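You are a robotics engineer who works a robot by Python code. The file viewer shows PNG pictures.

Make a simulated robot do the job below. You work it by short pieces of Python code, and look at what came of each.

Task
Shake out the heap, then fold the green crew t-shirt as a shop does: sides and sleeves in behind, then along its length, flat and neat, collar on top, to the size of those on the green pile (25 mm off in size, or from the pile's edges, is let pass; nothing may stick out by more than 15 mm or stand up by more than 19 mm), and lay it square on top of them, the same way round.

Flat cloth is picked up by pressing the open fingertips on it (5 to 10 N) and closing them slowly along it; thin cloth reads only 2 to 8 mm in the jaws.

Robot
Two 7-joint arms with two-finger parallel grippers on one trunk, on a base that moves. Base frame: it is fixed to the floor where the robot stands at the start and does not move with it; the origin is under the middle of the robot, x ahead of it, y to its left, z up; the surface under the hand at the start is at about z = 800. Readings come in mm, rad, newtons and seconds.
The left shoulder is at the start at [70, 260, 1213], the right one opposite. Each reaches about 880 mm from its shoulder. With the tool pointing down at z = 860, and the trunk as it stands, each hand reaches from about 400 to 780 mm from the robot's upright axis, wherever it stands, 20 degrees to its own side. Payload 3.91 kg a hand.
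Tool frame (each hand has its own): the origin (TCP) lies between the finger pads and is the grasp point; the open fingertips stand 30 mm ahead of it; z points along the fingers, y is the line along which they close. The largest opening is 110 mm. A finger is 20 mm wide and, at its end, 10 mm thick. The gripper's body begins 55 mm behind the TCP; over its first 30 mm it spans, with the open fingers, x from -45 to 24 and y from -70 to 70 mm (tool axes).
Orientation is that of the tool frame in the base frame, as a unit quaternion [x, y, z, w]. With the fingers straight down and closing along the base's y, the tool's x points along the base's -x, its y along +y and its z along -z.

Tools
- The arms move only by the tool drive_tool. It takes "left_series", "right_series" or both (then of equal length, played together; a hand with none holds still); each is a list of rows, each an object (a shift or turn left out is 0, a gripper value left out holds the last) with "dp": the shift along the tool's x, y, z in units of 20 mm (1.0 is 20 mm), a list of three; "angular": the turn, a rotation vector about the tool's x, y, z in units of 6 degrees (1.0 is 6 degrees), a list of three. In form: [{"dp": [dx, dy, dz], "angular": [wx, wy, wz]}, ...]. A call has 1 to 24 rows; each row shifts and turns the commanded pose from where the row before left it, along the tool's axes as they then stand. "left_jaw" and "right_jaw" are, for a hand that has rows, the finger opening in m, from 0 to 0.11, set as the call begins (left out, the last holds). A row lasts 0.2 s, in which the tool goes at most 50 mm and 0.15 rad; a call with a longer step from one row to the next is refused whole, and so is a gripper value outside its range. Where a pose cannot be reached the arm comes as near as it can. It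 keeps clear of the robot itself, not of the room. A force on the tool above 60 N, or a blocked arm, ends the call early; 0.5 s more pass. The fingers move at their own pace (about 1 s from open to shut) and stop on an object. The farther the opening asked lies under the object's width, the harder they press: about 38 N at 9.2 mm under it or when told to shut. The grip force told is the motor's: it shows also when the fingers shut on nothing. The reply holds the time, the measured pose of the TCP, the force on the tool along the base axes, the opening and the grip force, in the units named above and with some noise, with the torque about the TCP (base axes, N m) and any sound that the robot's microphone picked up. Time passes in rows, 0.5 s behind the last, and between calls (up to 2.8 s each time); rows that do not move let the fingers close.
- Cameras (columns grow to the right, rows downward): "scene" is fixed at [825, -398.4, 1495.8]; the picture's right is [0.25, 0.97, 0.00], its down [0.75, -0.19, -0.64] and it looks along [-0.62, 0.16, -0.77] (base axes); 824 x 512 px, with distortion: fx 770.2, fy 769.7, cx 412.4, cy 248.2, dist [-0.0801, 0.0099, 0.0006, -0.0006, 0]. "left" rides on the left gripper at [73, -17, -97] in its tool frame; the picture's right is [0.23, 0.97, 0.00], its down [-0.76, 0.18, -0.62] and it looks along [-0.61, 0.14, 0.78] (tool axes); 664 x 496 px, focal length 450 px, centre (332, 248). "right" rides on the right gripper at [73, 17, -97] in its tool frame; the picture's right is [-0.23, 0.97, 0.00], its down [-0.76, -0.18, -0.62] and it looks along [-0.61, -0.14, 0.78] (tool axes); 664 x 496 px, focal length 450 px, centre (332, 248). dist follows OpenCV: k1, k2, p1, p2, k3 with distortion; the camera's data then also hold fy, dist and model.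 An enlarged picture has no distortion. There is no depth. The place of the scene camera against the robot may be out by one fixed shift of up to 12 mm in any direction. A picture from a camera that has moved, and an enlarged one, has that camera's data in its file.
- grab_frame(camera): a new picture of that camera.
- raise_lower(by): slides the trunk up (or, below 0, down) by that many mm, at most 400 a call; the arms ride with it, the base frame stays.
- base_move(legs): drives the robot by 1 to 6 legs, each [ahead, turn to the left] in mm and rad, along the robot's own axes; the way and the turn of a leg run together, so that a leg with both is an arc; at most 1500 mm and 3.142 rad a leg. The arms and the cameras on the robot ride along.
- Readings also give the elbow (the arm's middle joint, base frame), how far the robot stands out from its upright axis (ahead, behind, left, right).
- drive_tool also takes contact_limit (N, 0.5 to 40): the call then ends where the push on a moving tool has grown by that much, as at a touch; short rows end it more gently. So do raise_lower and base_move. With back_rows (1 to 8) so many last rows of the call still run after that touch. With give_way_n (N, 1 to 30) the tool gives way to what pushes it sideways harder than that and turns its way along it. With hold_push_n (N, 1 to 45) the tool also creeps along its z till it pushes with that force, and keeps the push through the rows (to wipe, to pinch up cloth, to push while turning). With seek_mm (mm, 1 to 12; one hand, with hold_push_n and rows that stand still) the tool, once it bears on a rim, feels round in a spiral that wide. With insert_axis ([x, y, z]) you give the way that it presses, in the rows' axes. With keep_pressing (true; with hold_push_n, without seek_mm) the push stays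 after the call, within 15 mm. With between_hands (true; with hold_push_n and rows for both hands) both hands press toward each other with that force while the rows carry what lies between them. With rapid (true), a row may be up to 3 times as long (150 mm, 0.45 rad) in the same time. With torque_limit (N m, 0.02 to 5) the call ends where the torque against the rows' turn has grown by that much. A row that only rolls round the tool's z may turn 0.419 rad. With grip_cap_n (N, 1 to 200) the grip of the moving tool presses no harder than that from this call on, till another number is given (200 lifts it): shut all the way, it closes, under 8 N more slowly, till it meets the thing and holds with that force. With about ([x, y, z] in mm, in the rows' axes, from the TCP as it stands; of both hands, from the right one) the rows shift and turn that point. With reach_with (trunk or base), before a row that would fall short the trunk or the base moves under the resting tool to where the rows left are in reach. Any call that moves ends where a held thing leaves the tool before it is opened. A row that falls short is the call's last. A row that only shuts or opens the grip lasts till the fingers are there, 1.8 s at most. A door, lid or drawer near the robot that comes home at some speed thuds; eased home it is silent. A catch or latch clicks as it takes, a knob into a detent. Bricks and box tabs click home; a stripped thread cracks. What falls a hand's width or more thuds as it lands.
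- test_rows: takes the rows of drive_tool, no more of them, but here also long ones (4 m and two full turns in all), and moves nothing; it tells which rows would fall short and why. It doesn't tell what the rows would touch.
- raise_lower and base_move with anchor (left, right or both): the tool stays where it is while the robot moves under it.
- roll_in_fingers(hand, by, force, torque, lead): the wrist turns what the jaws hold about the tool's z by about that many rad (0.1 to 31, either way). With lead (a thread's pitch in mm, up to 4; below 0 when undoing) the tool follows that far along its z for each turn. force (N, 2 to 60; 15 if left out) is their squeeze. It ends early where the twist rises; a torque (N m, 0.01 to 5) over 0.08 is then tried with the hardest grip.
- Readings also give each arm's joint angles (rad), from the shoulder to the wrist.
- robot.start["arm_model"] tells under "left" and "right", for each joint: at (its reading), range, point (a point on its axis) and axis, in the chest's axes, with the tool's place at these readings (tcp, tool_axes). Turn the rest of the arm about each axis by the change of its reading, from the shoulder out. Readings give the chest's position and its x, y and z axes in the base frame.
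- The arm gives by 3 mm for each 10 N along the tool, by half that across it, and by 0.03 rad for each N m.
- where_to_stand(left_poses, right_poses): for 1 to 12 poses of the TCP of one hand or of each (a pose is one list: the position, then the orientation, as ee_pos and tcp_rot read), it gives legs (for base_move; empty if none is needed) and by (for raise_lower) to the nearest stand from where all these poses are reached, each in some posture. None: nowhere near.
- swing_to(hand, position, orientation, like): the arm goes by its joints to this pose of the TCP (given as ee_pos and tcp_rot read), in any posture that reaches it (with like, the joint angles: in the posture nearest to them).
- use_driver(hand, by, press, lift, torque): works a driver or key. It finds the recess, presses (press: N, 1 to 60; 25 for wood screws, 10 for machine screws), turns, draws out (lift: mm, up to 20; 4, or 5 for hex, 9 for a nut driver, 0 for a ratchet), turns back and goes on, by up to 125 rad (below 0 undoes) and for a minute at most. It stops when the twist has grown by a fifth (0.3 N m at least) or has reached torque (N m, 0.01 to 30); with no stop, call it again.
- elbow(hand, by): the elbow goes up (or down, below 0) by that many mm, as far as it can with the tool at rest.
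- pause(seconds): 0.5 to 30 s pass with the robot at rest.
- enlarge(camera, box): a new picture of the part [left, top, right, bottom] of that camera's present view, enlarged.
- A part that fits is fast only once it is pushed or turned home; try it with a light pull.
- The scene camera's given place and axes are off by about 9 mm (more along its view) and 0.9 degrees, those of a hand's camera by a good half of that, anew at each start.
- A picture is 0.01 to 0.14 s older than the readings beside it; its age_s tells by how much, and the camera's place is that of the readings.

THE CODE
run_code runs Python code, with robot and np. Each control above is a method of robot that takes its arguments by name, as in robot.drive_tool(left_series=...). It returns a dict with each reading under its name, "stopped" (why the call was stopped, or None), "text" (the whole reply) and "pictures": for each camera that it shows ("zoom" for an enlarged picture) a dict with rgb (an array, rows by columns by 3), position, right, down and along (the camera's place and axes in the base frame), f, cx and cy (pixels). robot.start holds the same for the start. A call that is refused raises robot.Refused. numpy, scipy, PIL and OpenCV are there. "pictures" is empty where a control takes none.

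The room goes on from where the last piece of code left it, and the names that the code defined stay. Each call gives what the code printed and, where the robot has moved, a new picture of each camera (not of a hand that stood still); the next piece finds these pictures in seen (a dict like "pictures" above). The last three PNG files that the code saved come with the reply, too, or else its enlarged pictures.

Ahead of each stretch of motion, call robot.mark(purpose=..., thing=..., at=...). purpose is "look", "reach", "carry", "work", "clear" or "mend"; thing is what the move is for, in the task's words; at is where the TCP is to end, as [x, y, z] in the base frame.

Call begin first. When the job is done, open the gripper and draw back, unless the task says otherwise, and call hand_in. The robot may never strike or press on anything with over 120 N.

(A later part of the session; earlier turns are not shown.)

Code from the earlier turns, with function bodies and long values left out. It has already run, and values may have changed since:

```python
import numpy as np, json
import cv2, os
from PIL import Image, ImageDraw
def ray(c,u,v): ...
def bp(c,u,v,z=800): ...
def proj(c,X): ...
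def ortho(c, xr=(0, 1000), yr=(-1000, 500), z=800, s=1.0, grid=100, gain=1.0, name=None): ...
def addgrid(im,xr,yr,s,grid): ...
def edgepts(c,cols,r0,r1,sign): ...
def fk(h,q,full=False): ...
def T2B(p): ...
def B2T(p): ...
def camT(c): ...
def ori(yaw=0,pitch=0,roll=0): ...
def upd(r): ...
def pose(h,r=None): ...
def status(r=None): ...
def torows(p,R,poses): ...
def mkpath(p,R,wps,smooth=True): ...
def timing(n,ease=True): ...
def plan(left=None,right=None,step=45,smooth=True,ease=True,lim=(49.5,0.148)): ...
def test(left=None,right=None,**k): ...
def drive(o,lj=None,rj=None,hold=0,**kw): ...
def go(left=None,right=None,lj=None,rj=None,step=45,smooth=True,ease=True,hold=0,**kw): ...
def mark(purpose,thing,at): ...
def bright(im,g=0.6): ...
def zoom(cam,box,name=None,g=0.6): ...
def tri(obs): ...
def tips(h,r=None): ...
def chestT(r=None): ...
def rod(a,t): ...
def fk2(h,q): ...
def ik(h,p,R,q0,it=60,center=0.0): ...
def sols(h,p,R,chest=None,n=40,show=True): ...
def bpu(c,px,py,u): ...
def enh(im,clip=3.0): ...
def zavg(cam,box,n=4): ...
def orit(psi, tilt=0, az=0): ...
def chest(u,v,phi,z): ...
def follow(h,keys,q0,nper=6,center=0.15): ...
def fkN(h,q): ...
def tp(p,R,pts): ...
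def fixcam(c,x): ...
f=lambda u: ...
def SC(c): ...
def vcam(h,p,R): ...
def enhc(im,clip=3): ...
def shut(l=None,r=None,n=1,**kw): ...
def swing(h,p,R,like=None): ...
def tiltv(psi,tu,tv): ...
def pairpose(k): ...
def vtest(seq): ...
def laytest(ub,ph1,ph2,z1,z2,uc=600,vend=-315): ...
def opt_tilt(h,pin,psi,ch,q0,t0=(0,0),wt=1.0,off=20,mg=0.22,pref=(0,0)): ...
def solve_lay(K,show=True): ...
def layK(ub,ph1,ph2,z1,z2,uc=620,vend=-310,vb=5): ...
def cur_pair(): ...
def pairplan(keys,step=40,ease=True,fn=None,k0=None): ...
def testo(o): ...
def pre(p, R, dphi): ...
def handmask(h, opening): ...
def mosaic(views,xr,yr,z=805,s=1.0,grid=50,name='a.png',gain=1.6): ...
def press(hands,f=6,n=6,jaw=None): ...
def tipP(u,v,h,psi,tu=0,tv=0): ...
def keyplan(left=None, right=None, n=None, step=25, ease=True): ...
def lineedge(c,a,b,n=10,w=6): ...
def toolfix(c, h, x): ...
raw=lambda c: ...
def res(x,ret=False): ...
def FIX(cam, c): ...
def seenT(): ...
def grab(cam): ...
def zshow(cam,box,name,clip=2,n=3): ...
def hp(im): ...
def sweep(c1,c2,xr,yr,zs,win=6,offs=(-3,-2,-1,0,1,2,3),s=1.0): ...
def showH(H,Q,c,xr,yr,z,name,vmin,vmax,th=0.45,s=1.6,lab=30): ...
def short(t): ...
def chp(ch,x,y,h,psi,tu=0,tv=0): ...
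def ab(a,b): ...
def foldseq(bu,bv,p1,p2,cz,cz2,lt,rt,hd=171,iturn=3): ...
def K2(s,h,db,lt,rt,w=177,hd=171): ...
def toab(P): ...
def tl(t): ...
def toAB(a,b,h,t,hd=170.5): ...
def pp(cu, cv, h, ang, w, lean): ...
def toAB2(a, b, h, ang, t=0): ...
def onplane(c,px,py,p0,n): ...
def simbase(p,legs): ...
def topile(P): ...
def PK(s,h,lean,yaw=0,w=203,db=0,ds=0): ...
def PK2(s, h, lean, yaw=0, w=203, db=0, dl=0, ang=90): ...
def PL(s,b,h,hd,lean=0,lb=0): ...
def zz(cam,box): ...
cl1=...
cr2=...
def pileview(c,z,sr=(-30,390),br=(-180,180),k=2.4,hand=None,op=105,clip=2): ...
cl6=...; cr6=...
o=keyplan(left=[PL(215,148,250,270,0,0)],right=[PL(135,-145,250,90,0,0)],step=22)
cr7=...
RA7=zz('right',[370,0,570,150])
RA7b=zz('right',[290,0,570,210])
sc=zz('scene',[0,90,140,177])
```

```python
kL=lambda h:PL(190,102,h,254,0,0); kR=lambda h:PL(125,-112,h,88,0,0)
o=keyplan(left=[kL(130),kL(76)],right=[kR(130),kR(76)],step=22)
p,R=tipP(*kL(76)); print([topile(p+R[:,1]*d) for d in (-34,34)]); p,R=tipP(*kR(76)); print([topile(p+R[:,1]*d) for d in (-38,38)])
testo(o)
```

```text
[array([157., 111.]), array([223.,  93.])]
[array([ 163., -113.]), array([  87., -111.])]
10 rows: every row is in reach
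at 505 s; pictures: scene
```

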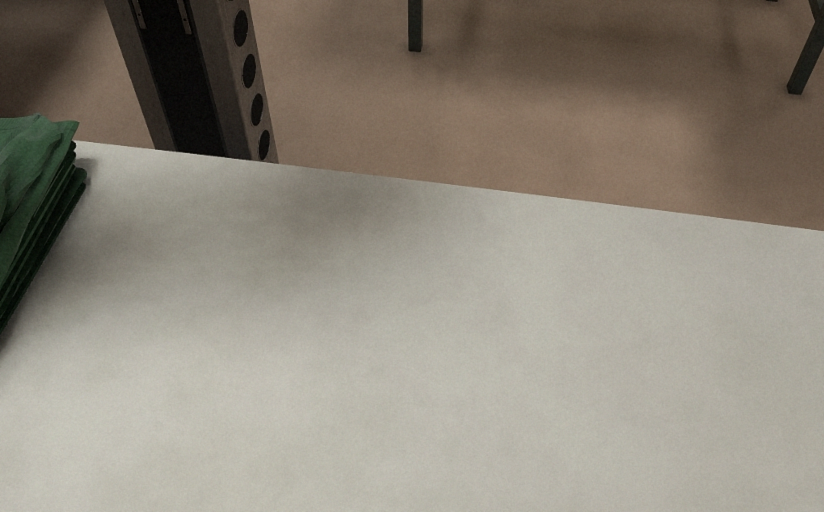

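```python
kL=lambda h:PL(201,97,h,247,0,0); kR=lambda h:PL(127,-112,h,89,0,0)
o=keyplan(left=[kL(135),kL(74)],right=[kR(135),kR(74)],step=22)
mark('work','puffed sides of the folded green t-shirt',tipP(*kL(67))[0])
drive(o,lj=64,rj=66); status()
press(['left','right'],f=10,n=5); status()
o=keyplan(left=[kL(130),PL(130,145,250,270)],right=[kR(130),PL(135,-145,250,90)],step=22)
mark('clear','folded green t-shirt',tipP(*PL(130,145,250,270))[0])
drive(o); status()
cl8=zz('left',[0,0,664,496]); cr8=zz('right',[0,0,664,496])
Image.fromarray(np.hstack([pileview(cl6,880,k=2),pileview(cl8,880,k=2)])).save('a.png')
Image.fromarray(np.hstack([pileview(cr7,880,k=2),pileview(cr8,880,k=2)])).save('b.png')
```

```text
t 507.7 stopped None
  left [ 496.  -559.1  907.1] z [-0. -0. -1.] y [ 0.94 -0.35 -0.  ] open 61.6 grip 0.0 F [ 0.1 -0.8  1.5] q [ 1.53  0.04 -2.23  1.46 -0.91  0.03  1.13] elb [ 445. -379. 1316.]
  right [ 431.8 -771.   906.1] z [-0. -0. -1.] y [-1.   -0.03  0.  ] open 66.2 grip 0.0 F [ 0.1 -0.4  1.3] q [ 1.46  0.28 -2.1   1.77 -1.03 -0.21  1.39] elb [ 411. -969. 1295.]
  base [ -12.1 -612.2] -2.1 chest z 1350.3
t 509.3 stopped None
  left [ 496.3 -559.2  900.7] z [-0. -0. -1.] y [ 0.94 -0.35 -0.  ] open 64.4 grip 0.1 F [-0.1 -0.4  4.5] q [ 1.52  0.03 -2.23  1.44 -0.91  0.03  1.12] elb [ 445. -380. 1310.]
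  right [ 432.  -770.3  900.6] z [ 0. -0. -1.] y [-1.   -0.03 -0.  ] open 66.2 grip 0.0 F [-0.4 -1.2  6.8] q [ 1.45  0.28 -2.11  1.75 -1.03 -0.21  1.38] elb [ 411. -967. 1290.]
  base [ -12.1 -612.2] -2.1 chest z 1350.4
t 512.1 stopped None
  left [ 423.  -513.5 1079.5] z [ 0. -0. -1.] y [1.   0.04 0.  ] open 64.4 grip 0.0 F [-0.1 -0.6 -0.2] q [ 1.85  0.26 -1.99  2.08 -1.14  0.07  1.86] elb [ 432. -298. 1441.]
  right [ 439.6 -804.4 1079.5] z [ 0.  0. -1.] y [-1.   -0.04 -0.  ] open 66.4 grip 0.1 F [-0.4 -0.5  0.3] q [ 1.81  0.44 -1.95  2.04 -1.22  0.07  1.5 ] elb [  390. -1021.  1423.]
  base [ -12.1 -612.2] -2.1 chest z 1350.4
at 512 s; pictures: scene, right, left, a.png, b.png
```

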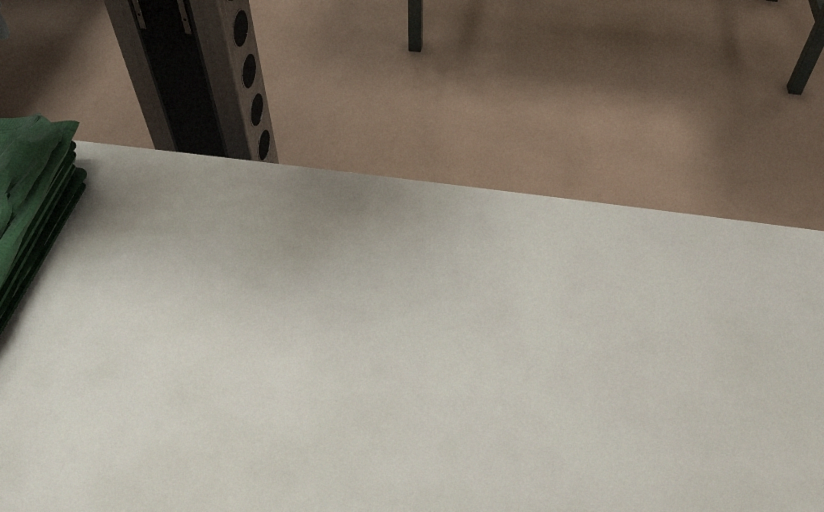

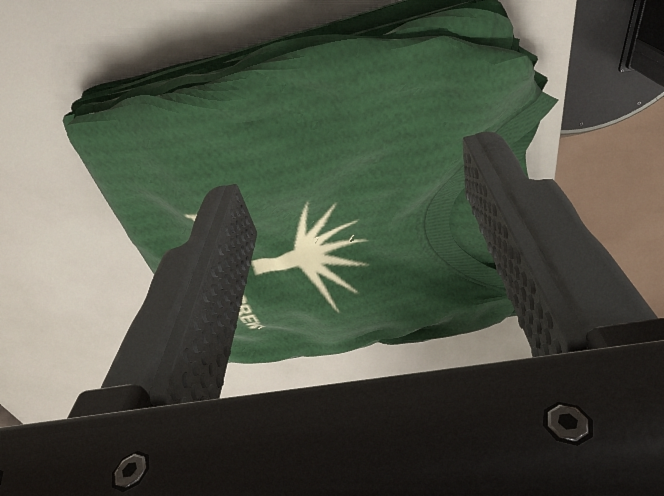

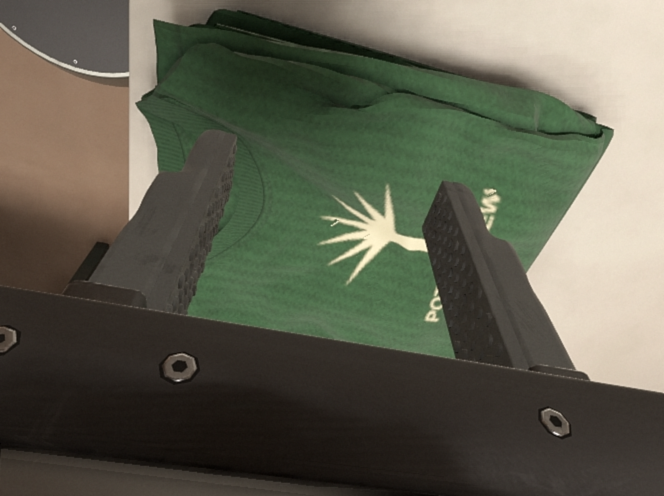

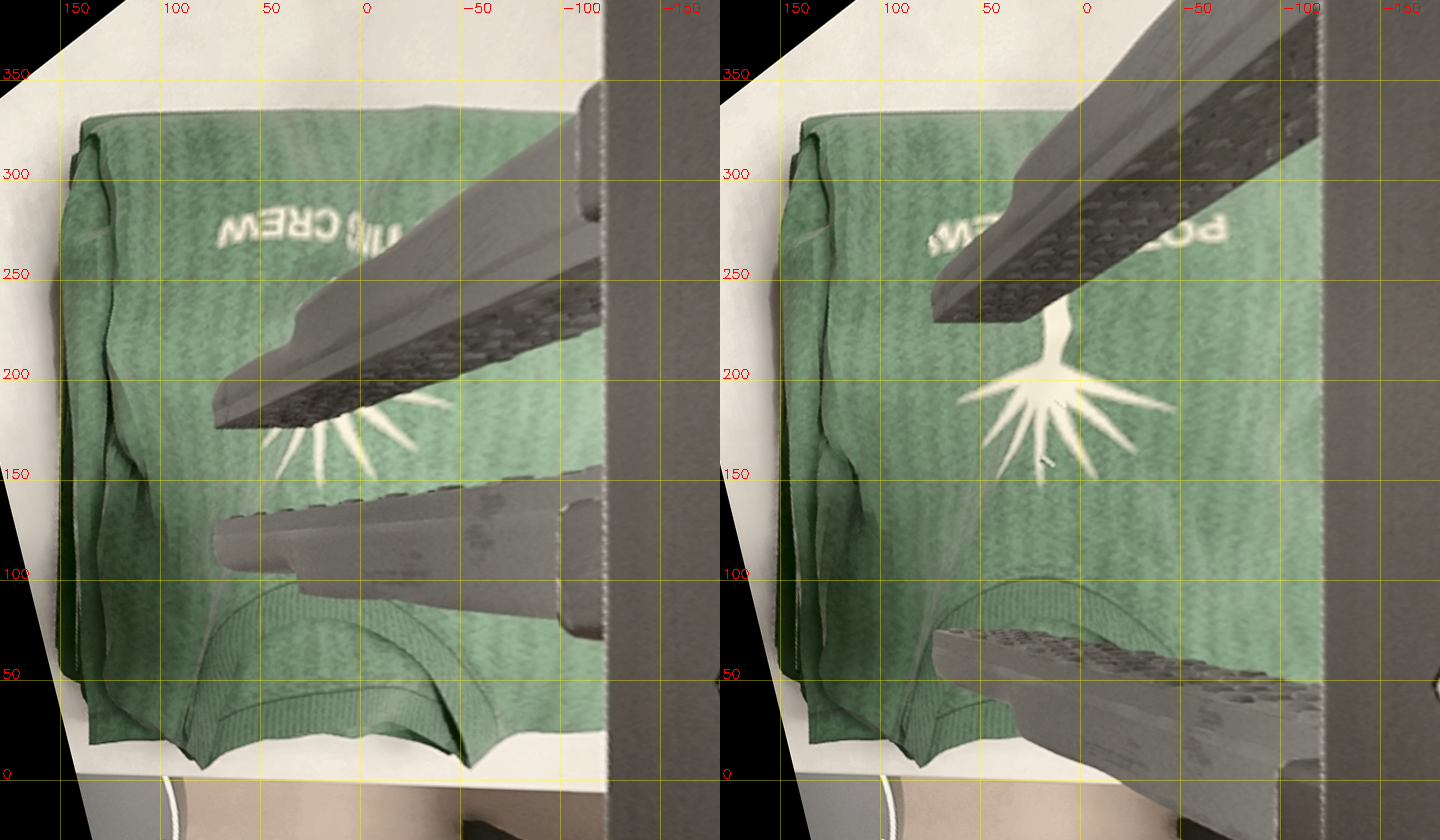

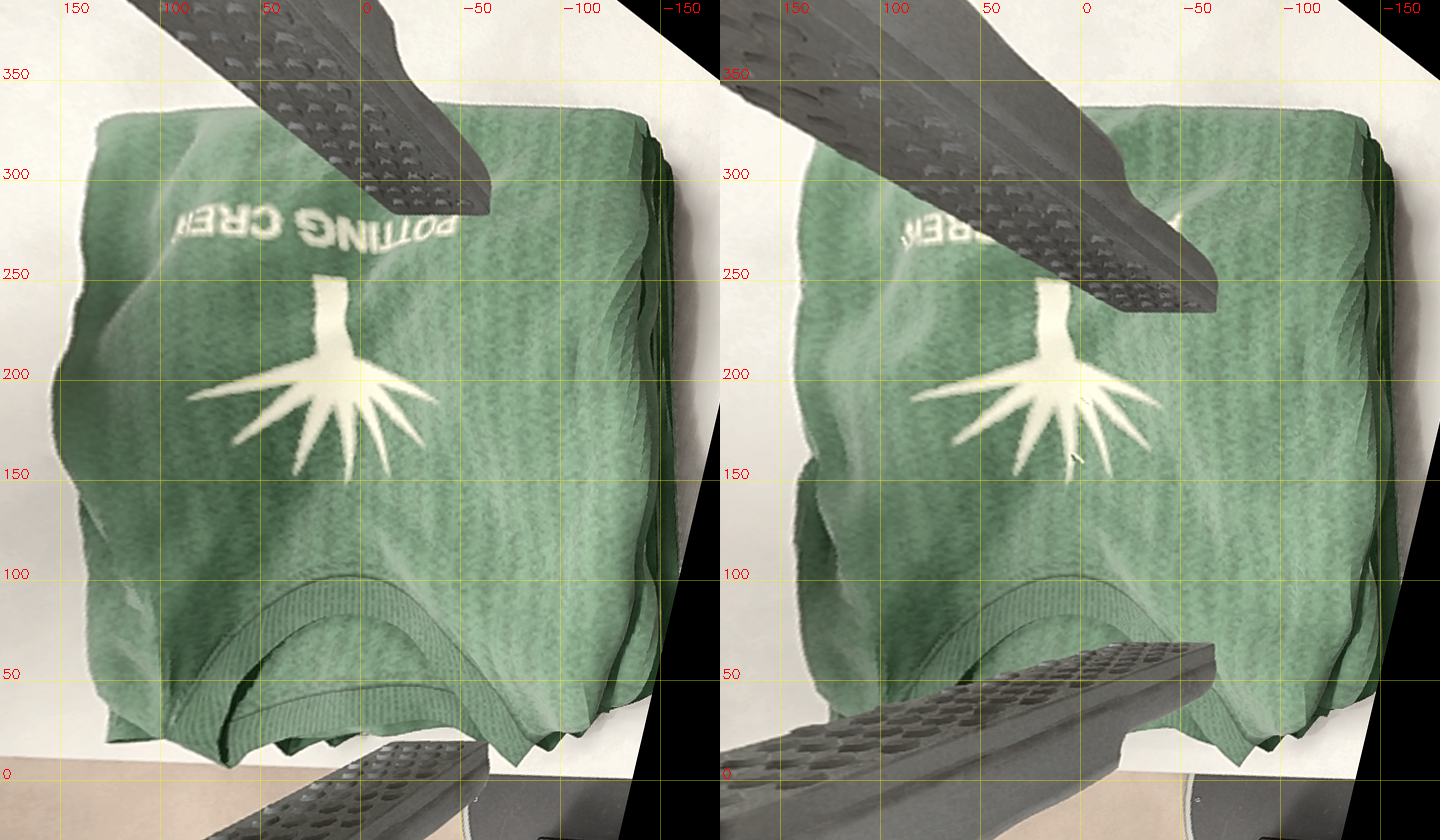

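```python
o=keyplan(left=[PL(225,145,250,270,0,0)],right=[PL(230,-145,250,90,0,0)],step=22)
mark('reach','puffed sides of the folded green t-shirt',tipP(*PL(225,145,250,270))[0])
drive(o); status()
cl9=zz('left',[0,0,664,496]); cr9=zz('right',[0,0,664,496])
ur=(290,660); vr=(-830,-490); zs_=np.arange(850,925,1.0)
HL,QL=sweep(cl8,cl9,ur,vr,zs_,win=4.5); showH(HL-56,QL,cl9,ur,vr,890,'b.png',801,871,s=1.9,lab=20)
HR,QR=sweep(cr8,cr9,ur,vr,zs_,win=4.5); showH(HR-56,QR,cr9,ur,vr,890,'c.png',801,871,s=1.9,lab=20)
```

```text
t 513.6 stopped None
  left [ 518.3 -508.9 1081.7] z [-0. -0. -1.] y [ 1.    0.04 -0.  ] open 64.4 grip 0.2 F [ 0.6 -0.8 -0.8] q [ 1.85  0.24 -2.05  1.71 -1.12  0.22  1.53] elb [ 434. -306. 1439.]
  right [ 535.6 -799.  1082.6] z [-0.  0. -1.] y [-1.   -0.05  0.  ] open 66.4 grip 0.1 F [-0.7 -0.4  0.2] q [ 1.8   0.33 -2.    1.61 -1.21  0.21  1.19] elb [ 404. -983. 1422.]
  base [ -12.1 -612.2] -2.1 chest z 1349.9
offset 1 score 0.66 parallax 0.33
offset 0 score 0.61 parallax 0.34
at 514 s; pictures: scene, right, left, b.png, c.png
```

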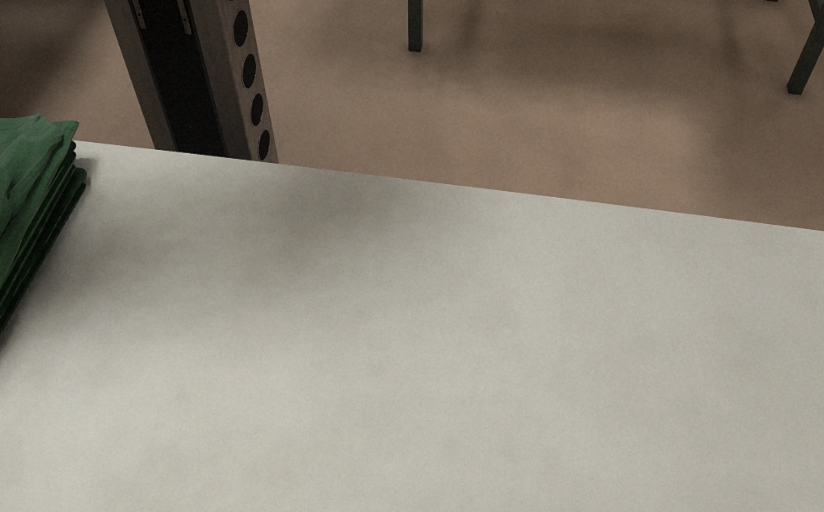

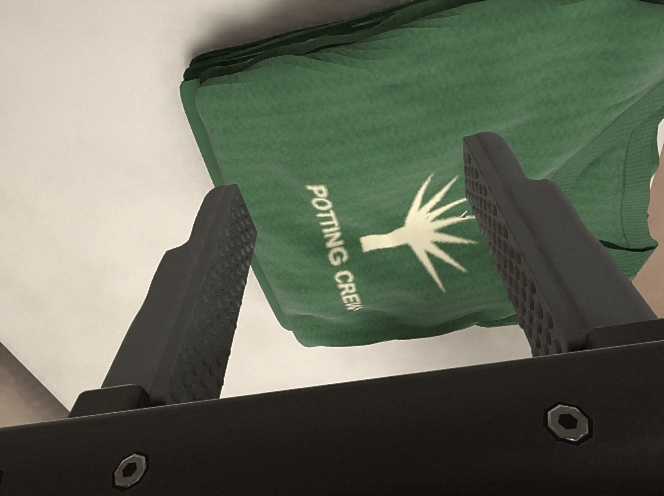

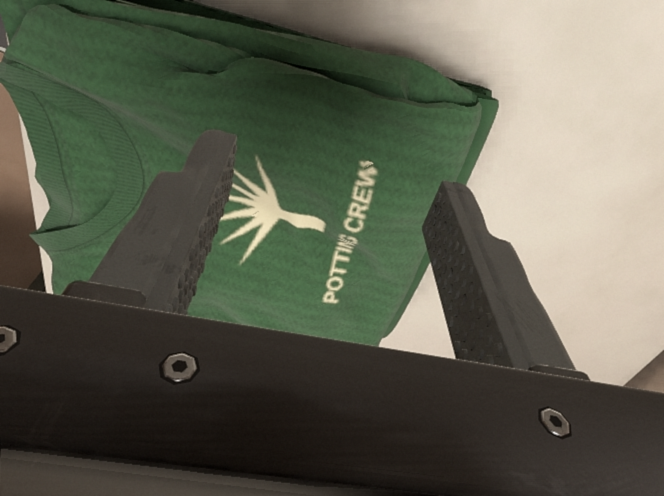

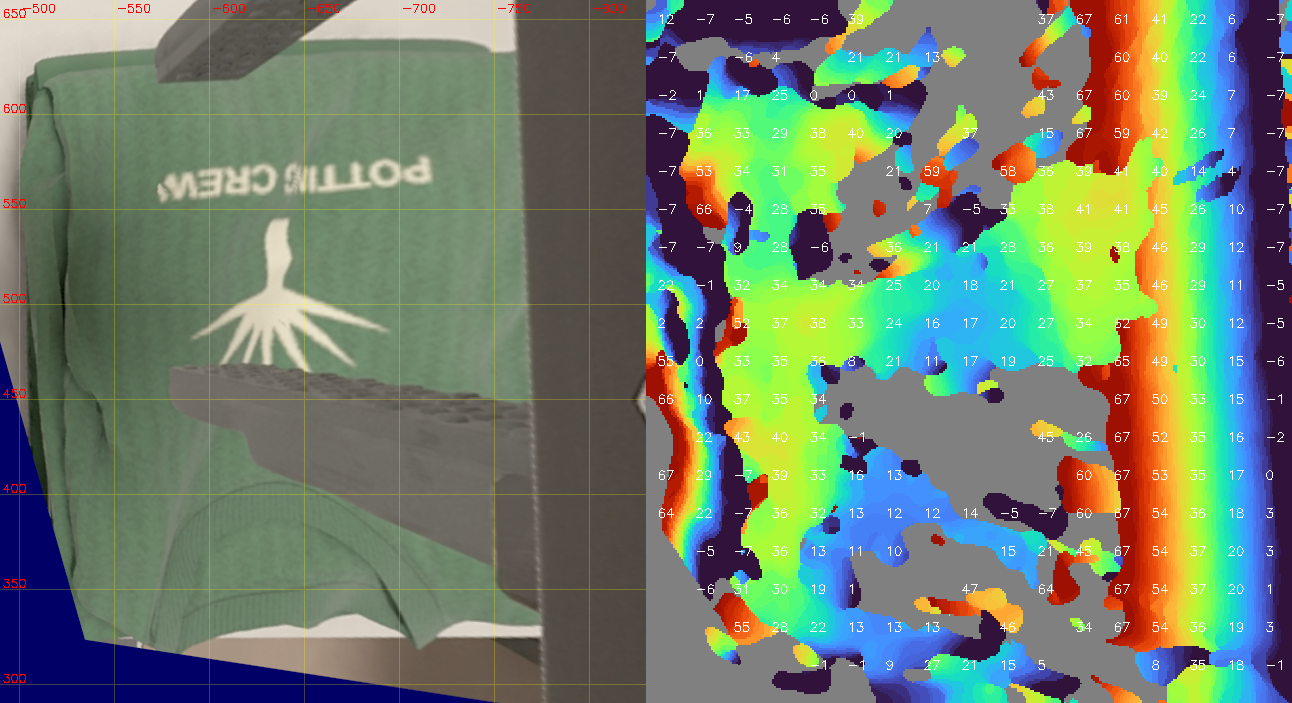

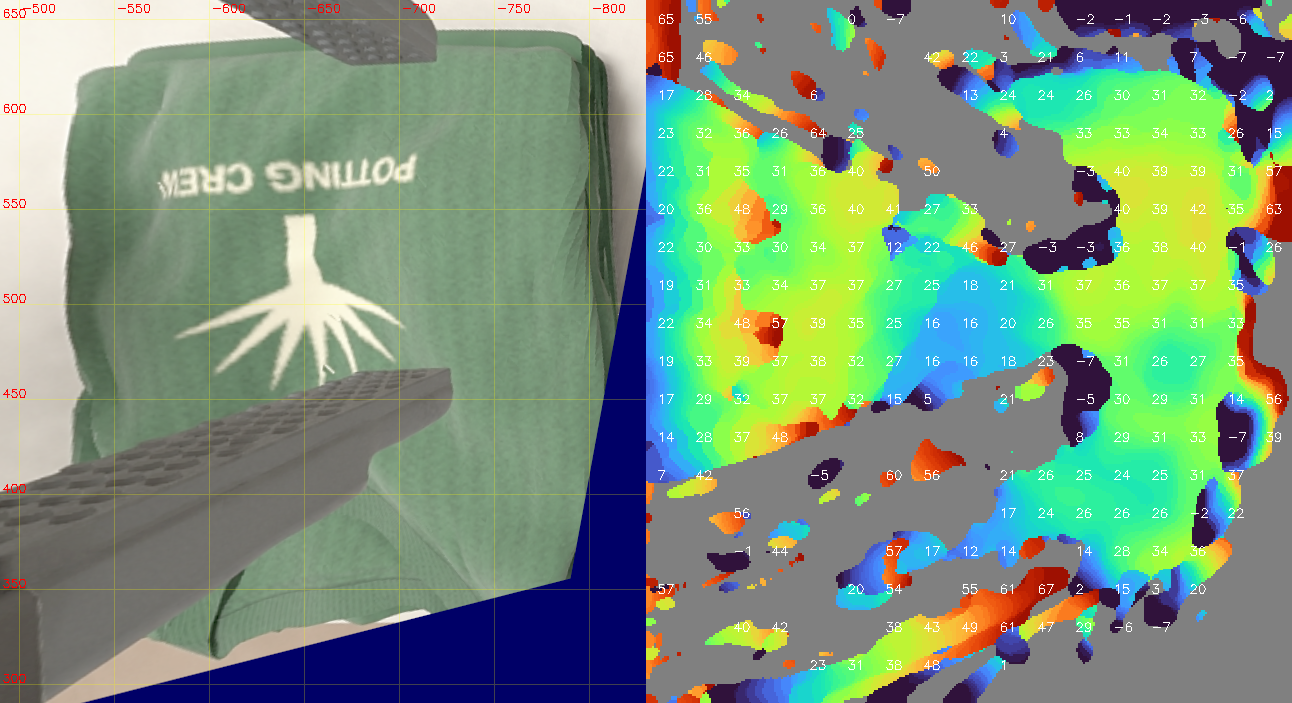

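```python
kL=lambda h:PL(100,107,h,270); kR=lambda h:PL(250,-86,h,165)
o=keyplan(left=[kL(135),kL(72)],right=[kR(135),kR(72)],step=24)
if testo(o):
    mark('work','puffed sides of the folded green t-shirt',tipP(*kL(67))[0])
    drive(o,lj=43,rj=43); press(['left','right'],f=10,n=5); status()
    kL2=lambda h:PL(275,48,h,250); kR2=lambda h:PL(52,-104,h,165)
    o=keyplan(left=[kL(118),kL2(118),kL2(72)],right=[kR(118),kR2(118),kR2(70)],step=24)
    print(testo(o))
```

```text
21 rows: every row is in reach
t 519.8 stopped None
  left [ 395.  -552.7  898.4] z [ 0.01  0.01 -1.  ] y [1.   0.04 0.01] open 42.4 grip 0.0 F [ 0.7 -0.2  7.5] q [ 1.47  0.08 -2.17  1.81 -1.   -0.24  1.78] elb [ 443. -365. 1293.]
  right [ 553.6 -739.3  901. ] z [ 0.01  0.   -1.  ] y [-0.22 -0.97 -0.  ] open 43.2 grip 0.0 F [-0.8 -1.   7.4] q [ 1.48  0.06 -2.21  1.19 -0.93  0.14 -0.18] elb [ 424. -887. 1299.]
  base [ -12.1 -612.2] -2.1 chest z 1350.0
18 rows: every row is in reach
True
at 520 s; pictures: scene, right, left
```

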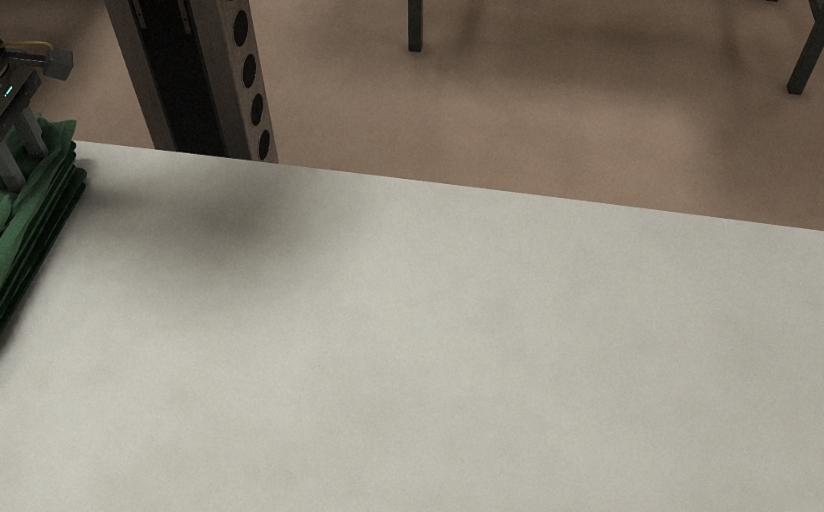

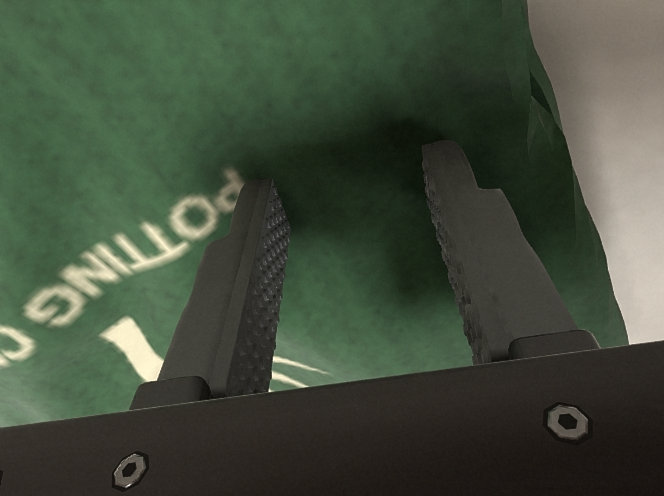

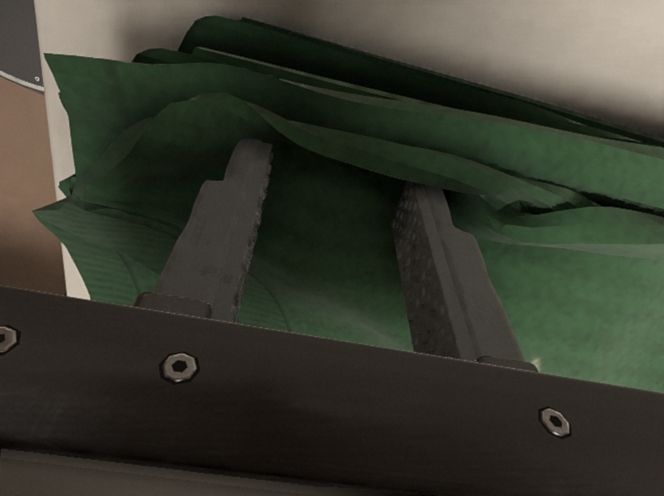

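```python
kL2=lambda h:PL(275,48,h,250); kR2=lambda h:PL(47,-98,h,165)
o=keyplan(left=[kL(100),PL(130,97,120,266),PL(250,56,120,253),kL2(104),kL2(72)],right=[kR(100),PL(220,-92,120,165),PL(72,-100,120,165),kR2(104),kR2(68)],step=24)
if testo(o):
    mark('work','puffed sides of the folded green t-shirt',tipP(*kL2(67))[0])
    n=len(o['left']); k=5
    drive({h:v[:k] for h,v in o.items()}); drive({h:v[k:] for h,v in o.items()},lj=28,rj=22); press(['left','right'],f=10,n=5); status()
    o=keyplan(left=[kL2(125),PL(230,145,250,270)],right=[kR2(125),PL(125,-145,250,90)],step=24)
    mark('clear','folded green t-shirt',tipP(*PL(230,145,250,270))[0])
    k=5
    drive({h:v[:k] for h,v in o.items()}); drive({h:v[k:] for h,v in o.items()},lj=105,rj=105); status()
    cl10=zz('left',[0,0,664,496]); cr10=zz('right',[0,0,664,496])
    Image.fromarray(np.hstack([pileview(cl10,880,k=2),pileview(cr10,880,k=2)])).save('a.png')
```

```text
13 rows: every row is in reach
t 524.9 stopped None
  left [ 572.8 -604.5  900.5] z [-0.  0. -1.] y [ 0.95 -0.3  -0.  ] open 28.4 grip 0.0 F [-0.1  0.4  8.5] q [ 1.43 -0.16 -2.21  0.88 -1.    0.26  0.9 ] elb [ 428. -454. 1279.]
  right [ 350.1 -760.6  897.1] z [ 0. -0. -1.] y [-0.22 -0.98  0.  ] open 22.4 grip 0.5 F [ 0.2 -1.3  9.4] q [ 1.45  0.23 -2.2   2.01 -1.01 -0.37  0.31] elb [ 414. -951. 1285.]
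  base [ -12.1 -612.2] -2.1 chest z 1349.6
t 530.0 stopped None
  left [ 524.2 -508.4 1077.9] z [ 0. -0. -1.] y [1.   0.04 0.  ] open 105.2 grip 0.0 F [ 0.3 -0.9 -0.3] q [ 1.8   0.25 -1.99  1.67 -1.19  0.18  1.49] elb [ 437. -301. 1422.]
  right [ 431.3 -804.8 1078.4] z [-0.  0. -1.] y [-1.   -0.04  0.  ] open 105.4 grip 0.0 F [-0.6 -0.5  0.1] q [ 1.84  0.43 -2.    2.08 -1.17  0.07  1.52] elb [  388. -1020.  1433.]
  base [ -12.1 -612.2] -2.1 chest z 1349.7
at 530 s; pictures: scene, right, left, a.png
```

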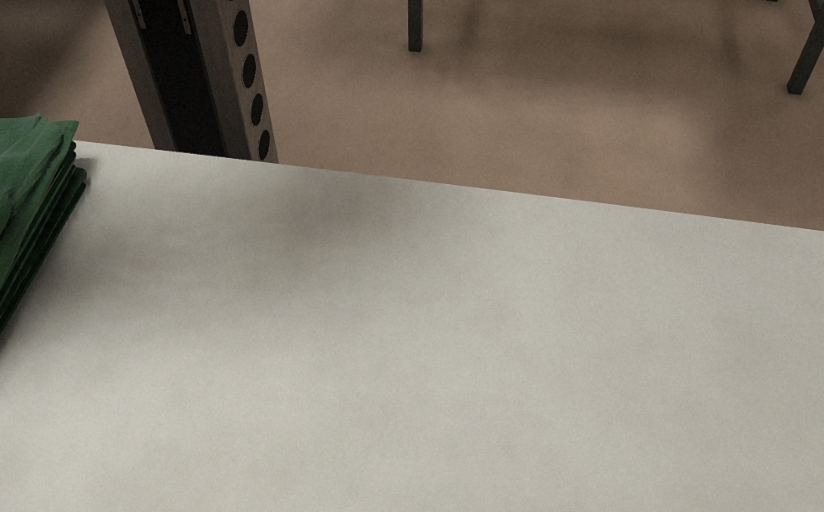

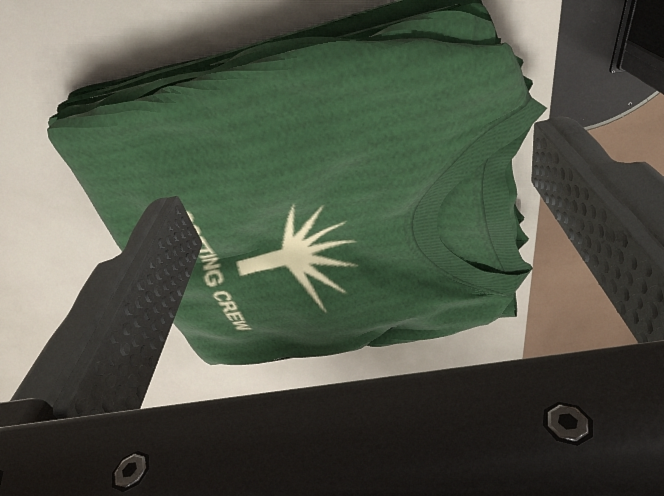

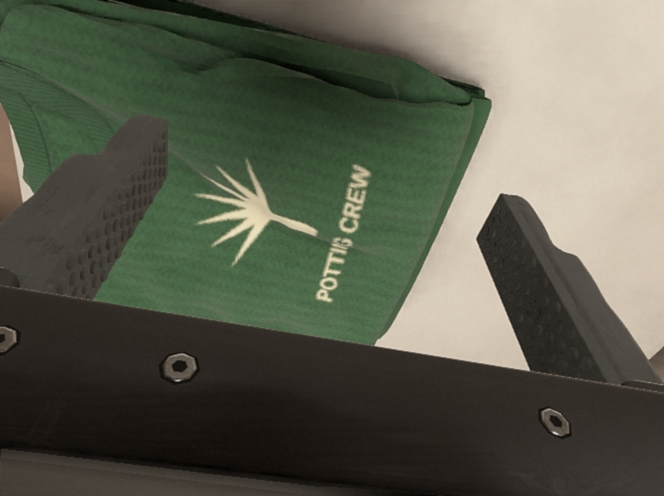

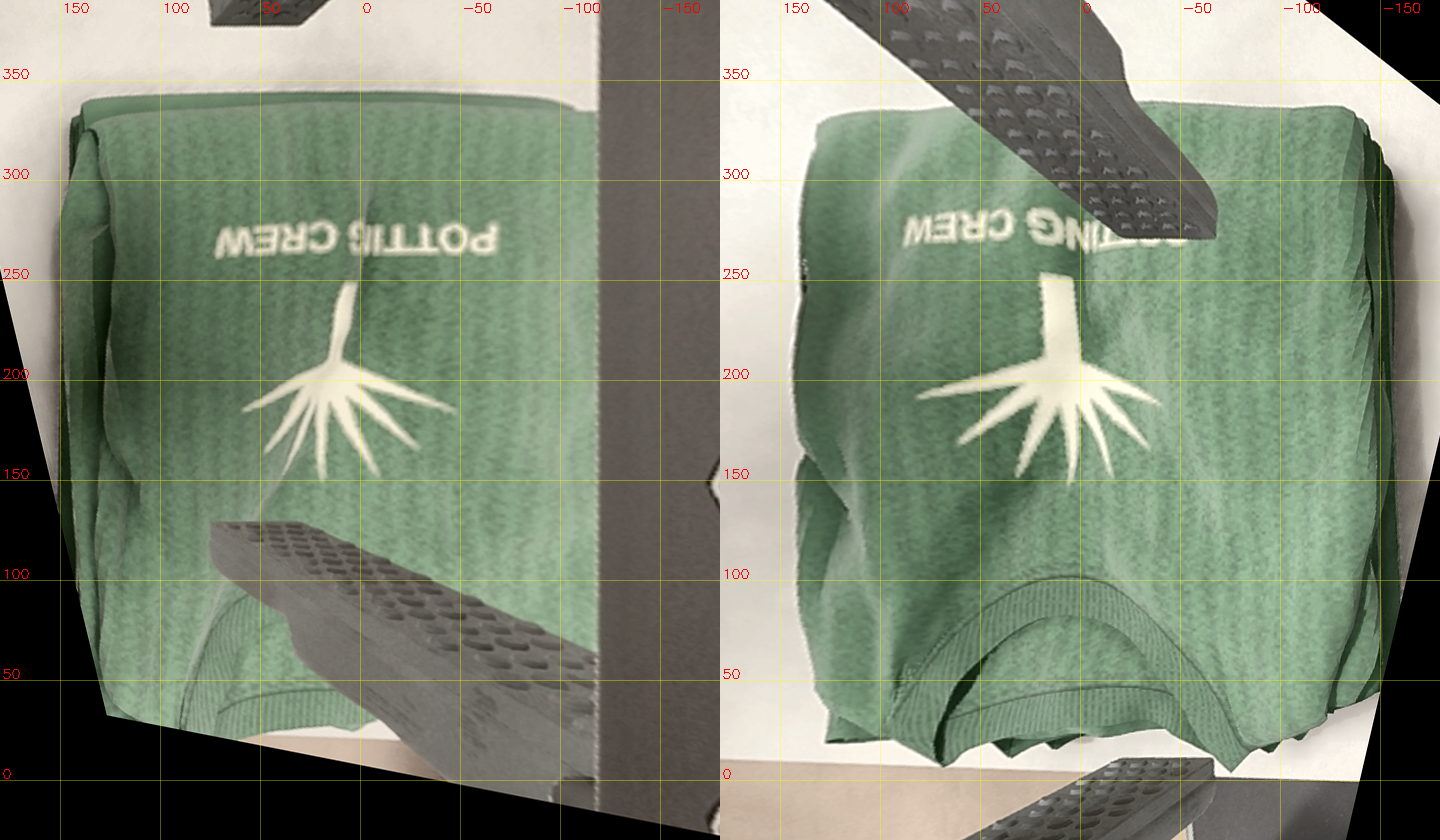

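```python
LB10=zz('left',[230,10,510,220]); LA10=zz('left',[0,0,280,210]); RA10=zz('right',[280,0,560,210]); RB10=zz('right',[40,10,320,220])
o=keyplan(left=[PL(125,145,250,270,0,0)],right=[PL(230,-145,250,90,0,0)],step=22)
mark('look','top of the folded green t-shirt',tipP(*PL(125,145,250,270))[0])
drive(o); status()
cl11=zz('left',[0,0,664,496]); cr11=zz('right',[0,0,664,496])
LA11=zz('left',[125,0,405,210]); LB11=zz('left',[355,20,635,230]); RB11=zz('right',[160,0,440,210]); RA11=zz('right',[384,0,664,210])
Image.fromarray(np.hstack([pileview(cl11,875,k=2),pileview(cr11,875,k=2)])).save('a.png')
ur=(290,660); vr=(-830,-490); zs_=np.arange(850,925,1.0)
HL,QL=sweep(cl10,cl11,ur,vr,zs_,win=4.5); showH(HL-56,QL,cl11,ur,vr,885,'b.png',801,871,s=1.9,lab=20)
HR,QR=sweep(cr10,cr11,ur,vr,zs_,win=4.5); showH(HR-56,QR,cr11,ur,vr,885,'c.png',801,871,s=1.9,lab=20)
```

```text
t 531.9 stopped None
  left [ 417.8 -513.8 1082.4] z [ 0. -0. -1.] y [1.   0.04 0.  ] open 105.2 grip 0.1 F [-0.  -0.9 -0.2] q [ 1.81  0.28 -1.91  2.1  -1.22  0.06  1.87] elb [ 434. -292. 1427.]
  right [ 535.1 -798.7 1082.4] z [-0. -0. -1.] y [-1.   -0.04  0.  ] open 105.4 grip 0.1 F [-0.7 -0.6  0.1] q [ 1.82  0.32 -2.03  1.61 -1.18  0.22  1.2 ] elb [ 404. -980. 1427.]
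  base [ -12.1 -612.2] -2.1 chest z 1350.1
offset 0 score 0.65 parallax 0.37
offset 0 score 0.72 parallax 0.37
at 532 s; pictures: scene, right, left, a.png, b.png, c.png
```

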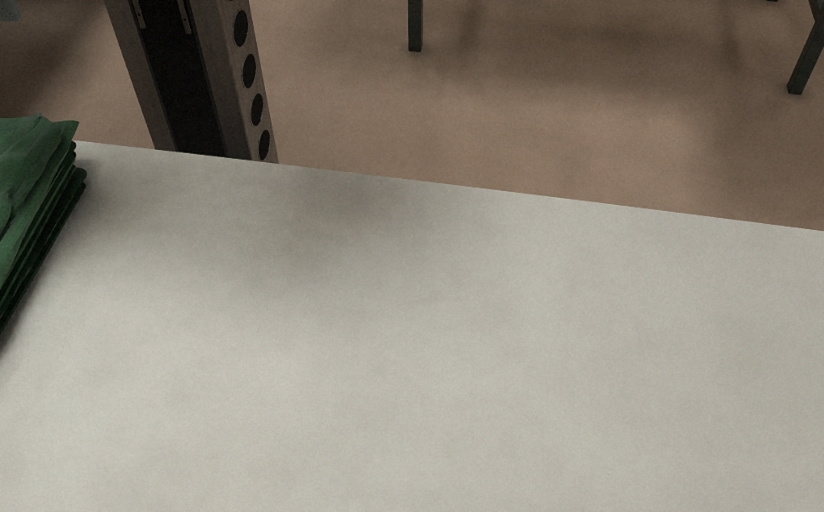

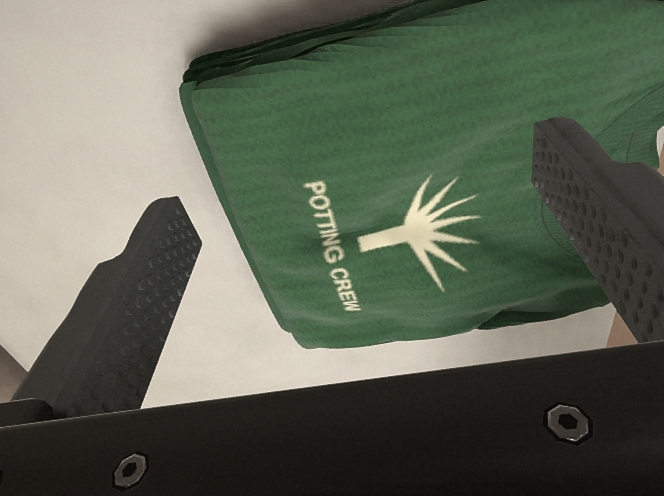

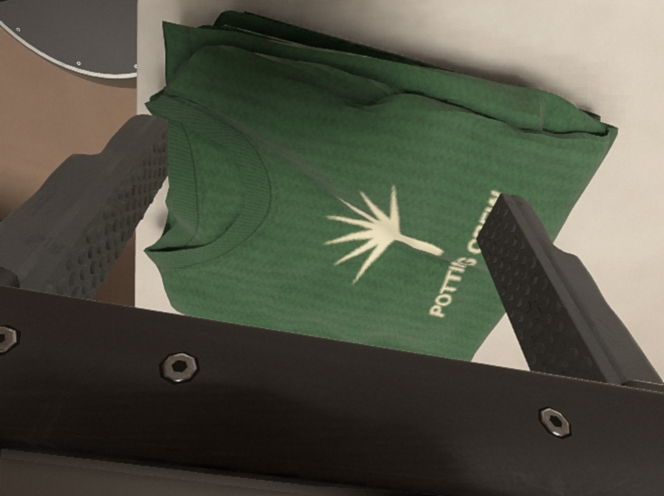

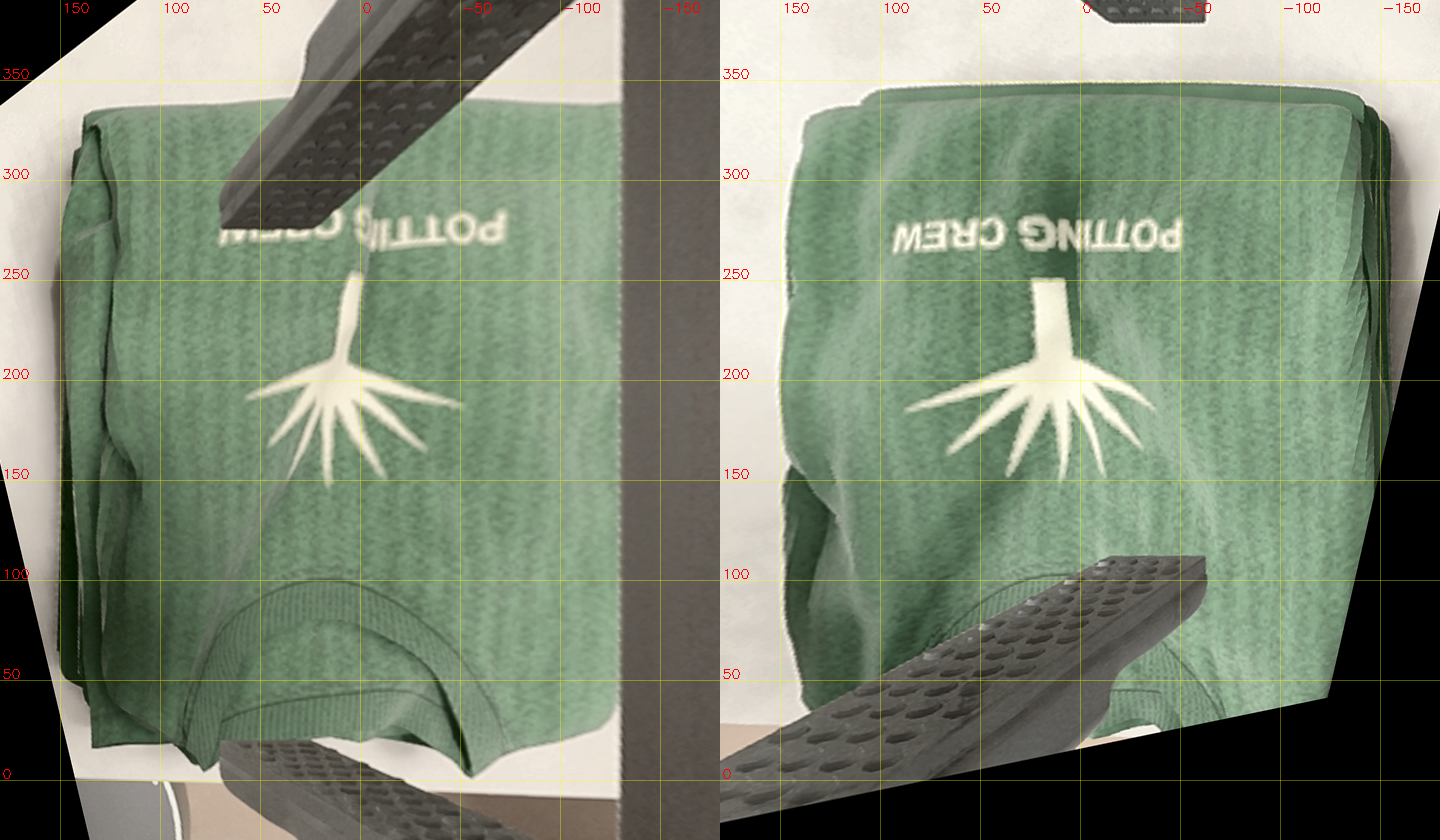

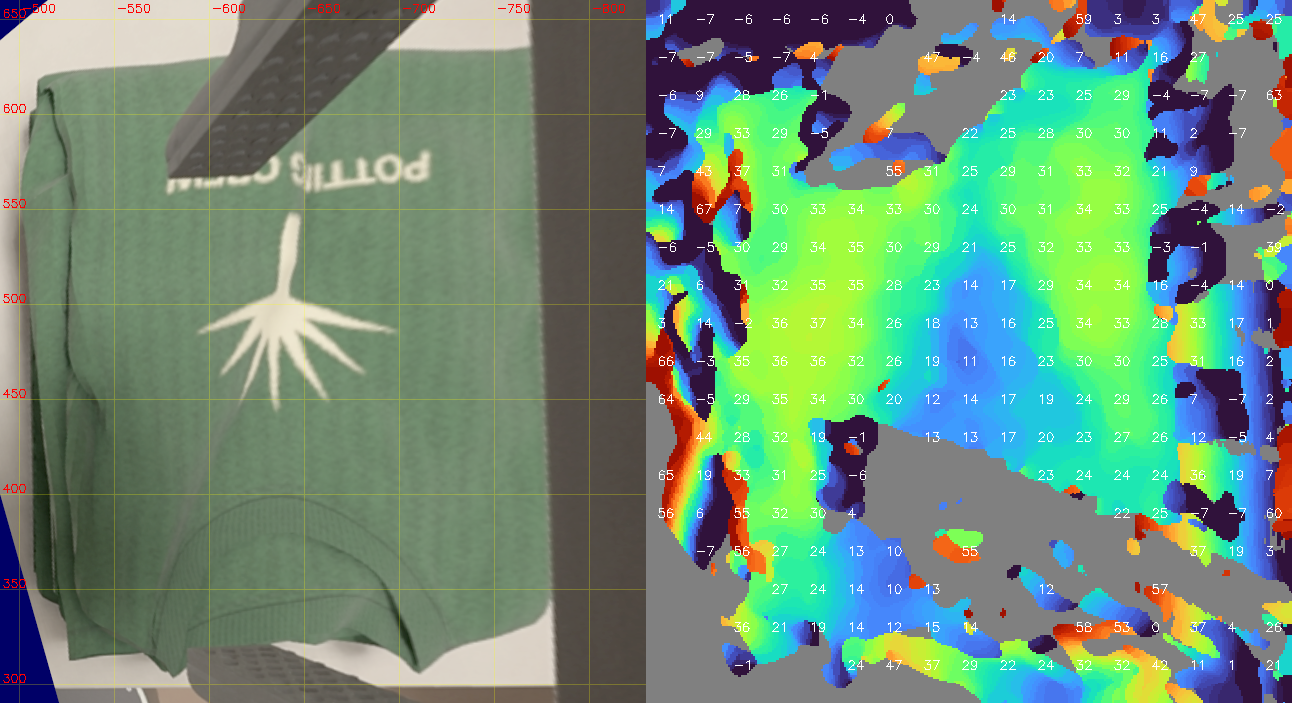

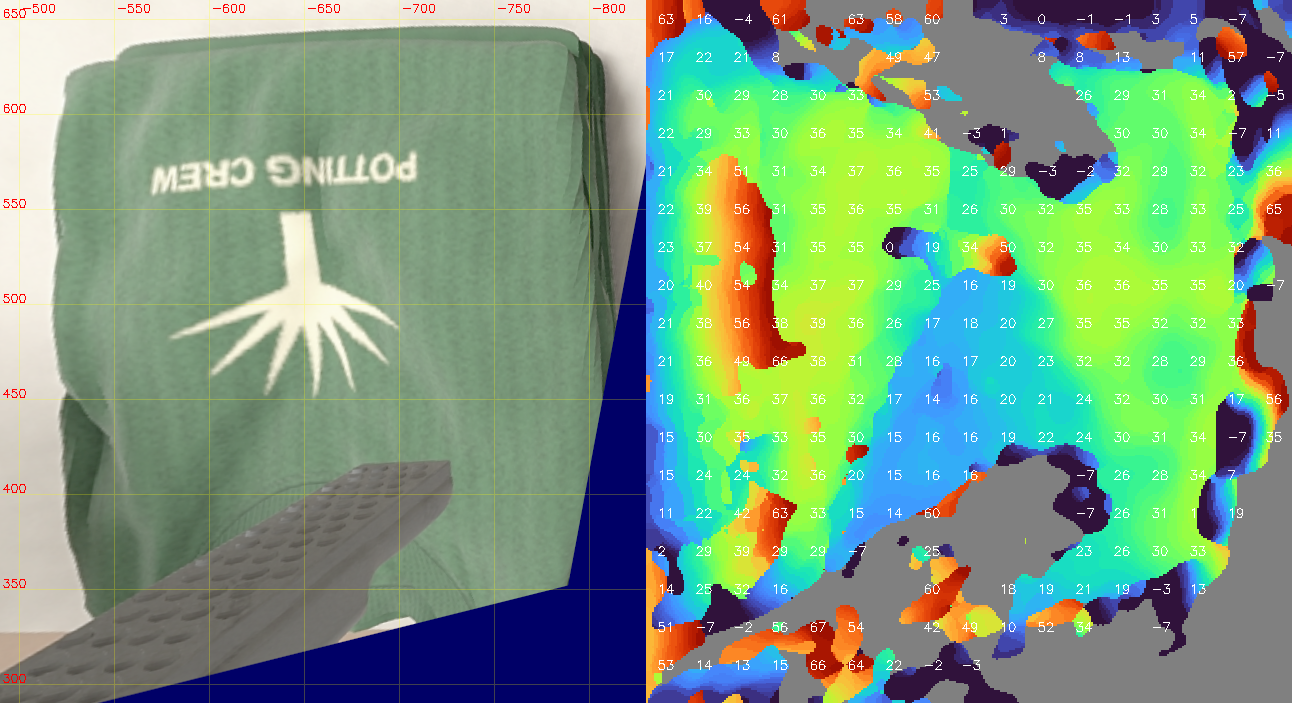

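```python
def two(c,z1,z2,sr,br,k): return np.hstack([pileview(c,z1,sr=sr,br=br,k=k,clip=3),pileview(c,z2,sr=sr,br=br,k=k,clip=3)])
Image.fromarray(np.hstack([two(LB10,850,870,(170,370),(95,165),4.8),two(LA11,850,870,(0,200),(95,165),4.8)])).save('a.png')
Image.fromarray(np.hstack([two(RB11,850,878,(170,370),(-165,-95),4.8),two(RA10,850,878,(0,200),(-165,-95),4.8)])).save('b.png')
Image.fromarray(np.vstack([np.hstack([enhc(LA11['rgb'],3),enhc(LB10['rgb'],3)]),np.hstack([enhc(RB11['rgb'],3),enhc(RA10['rgb'],3)])])).save('c.png')
```

```text
at 532 s; pictures: a.png, b.png, c.png
```

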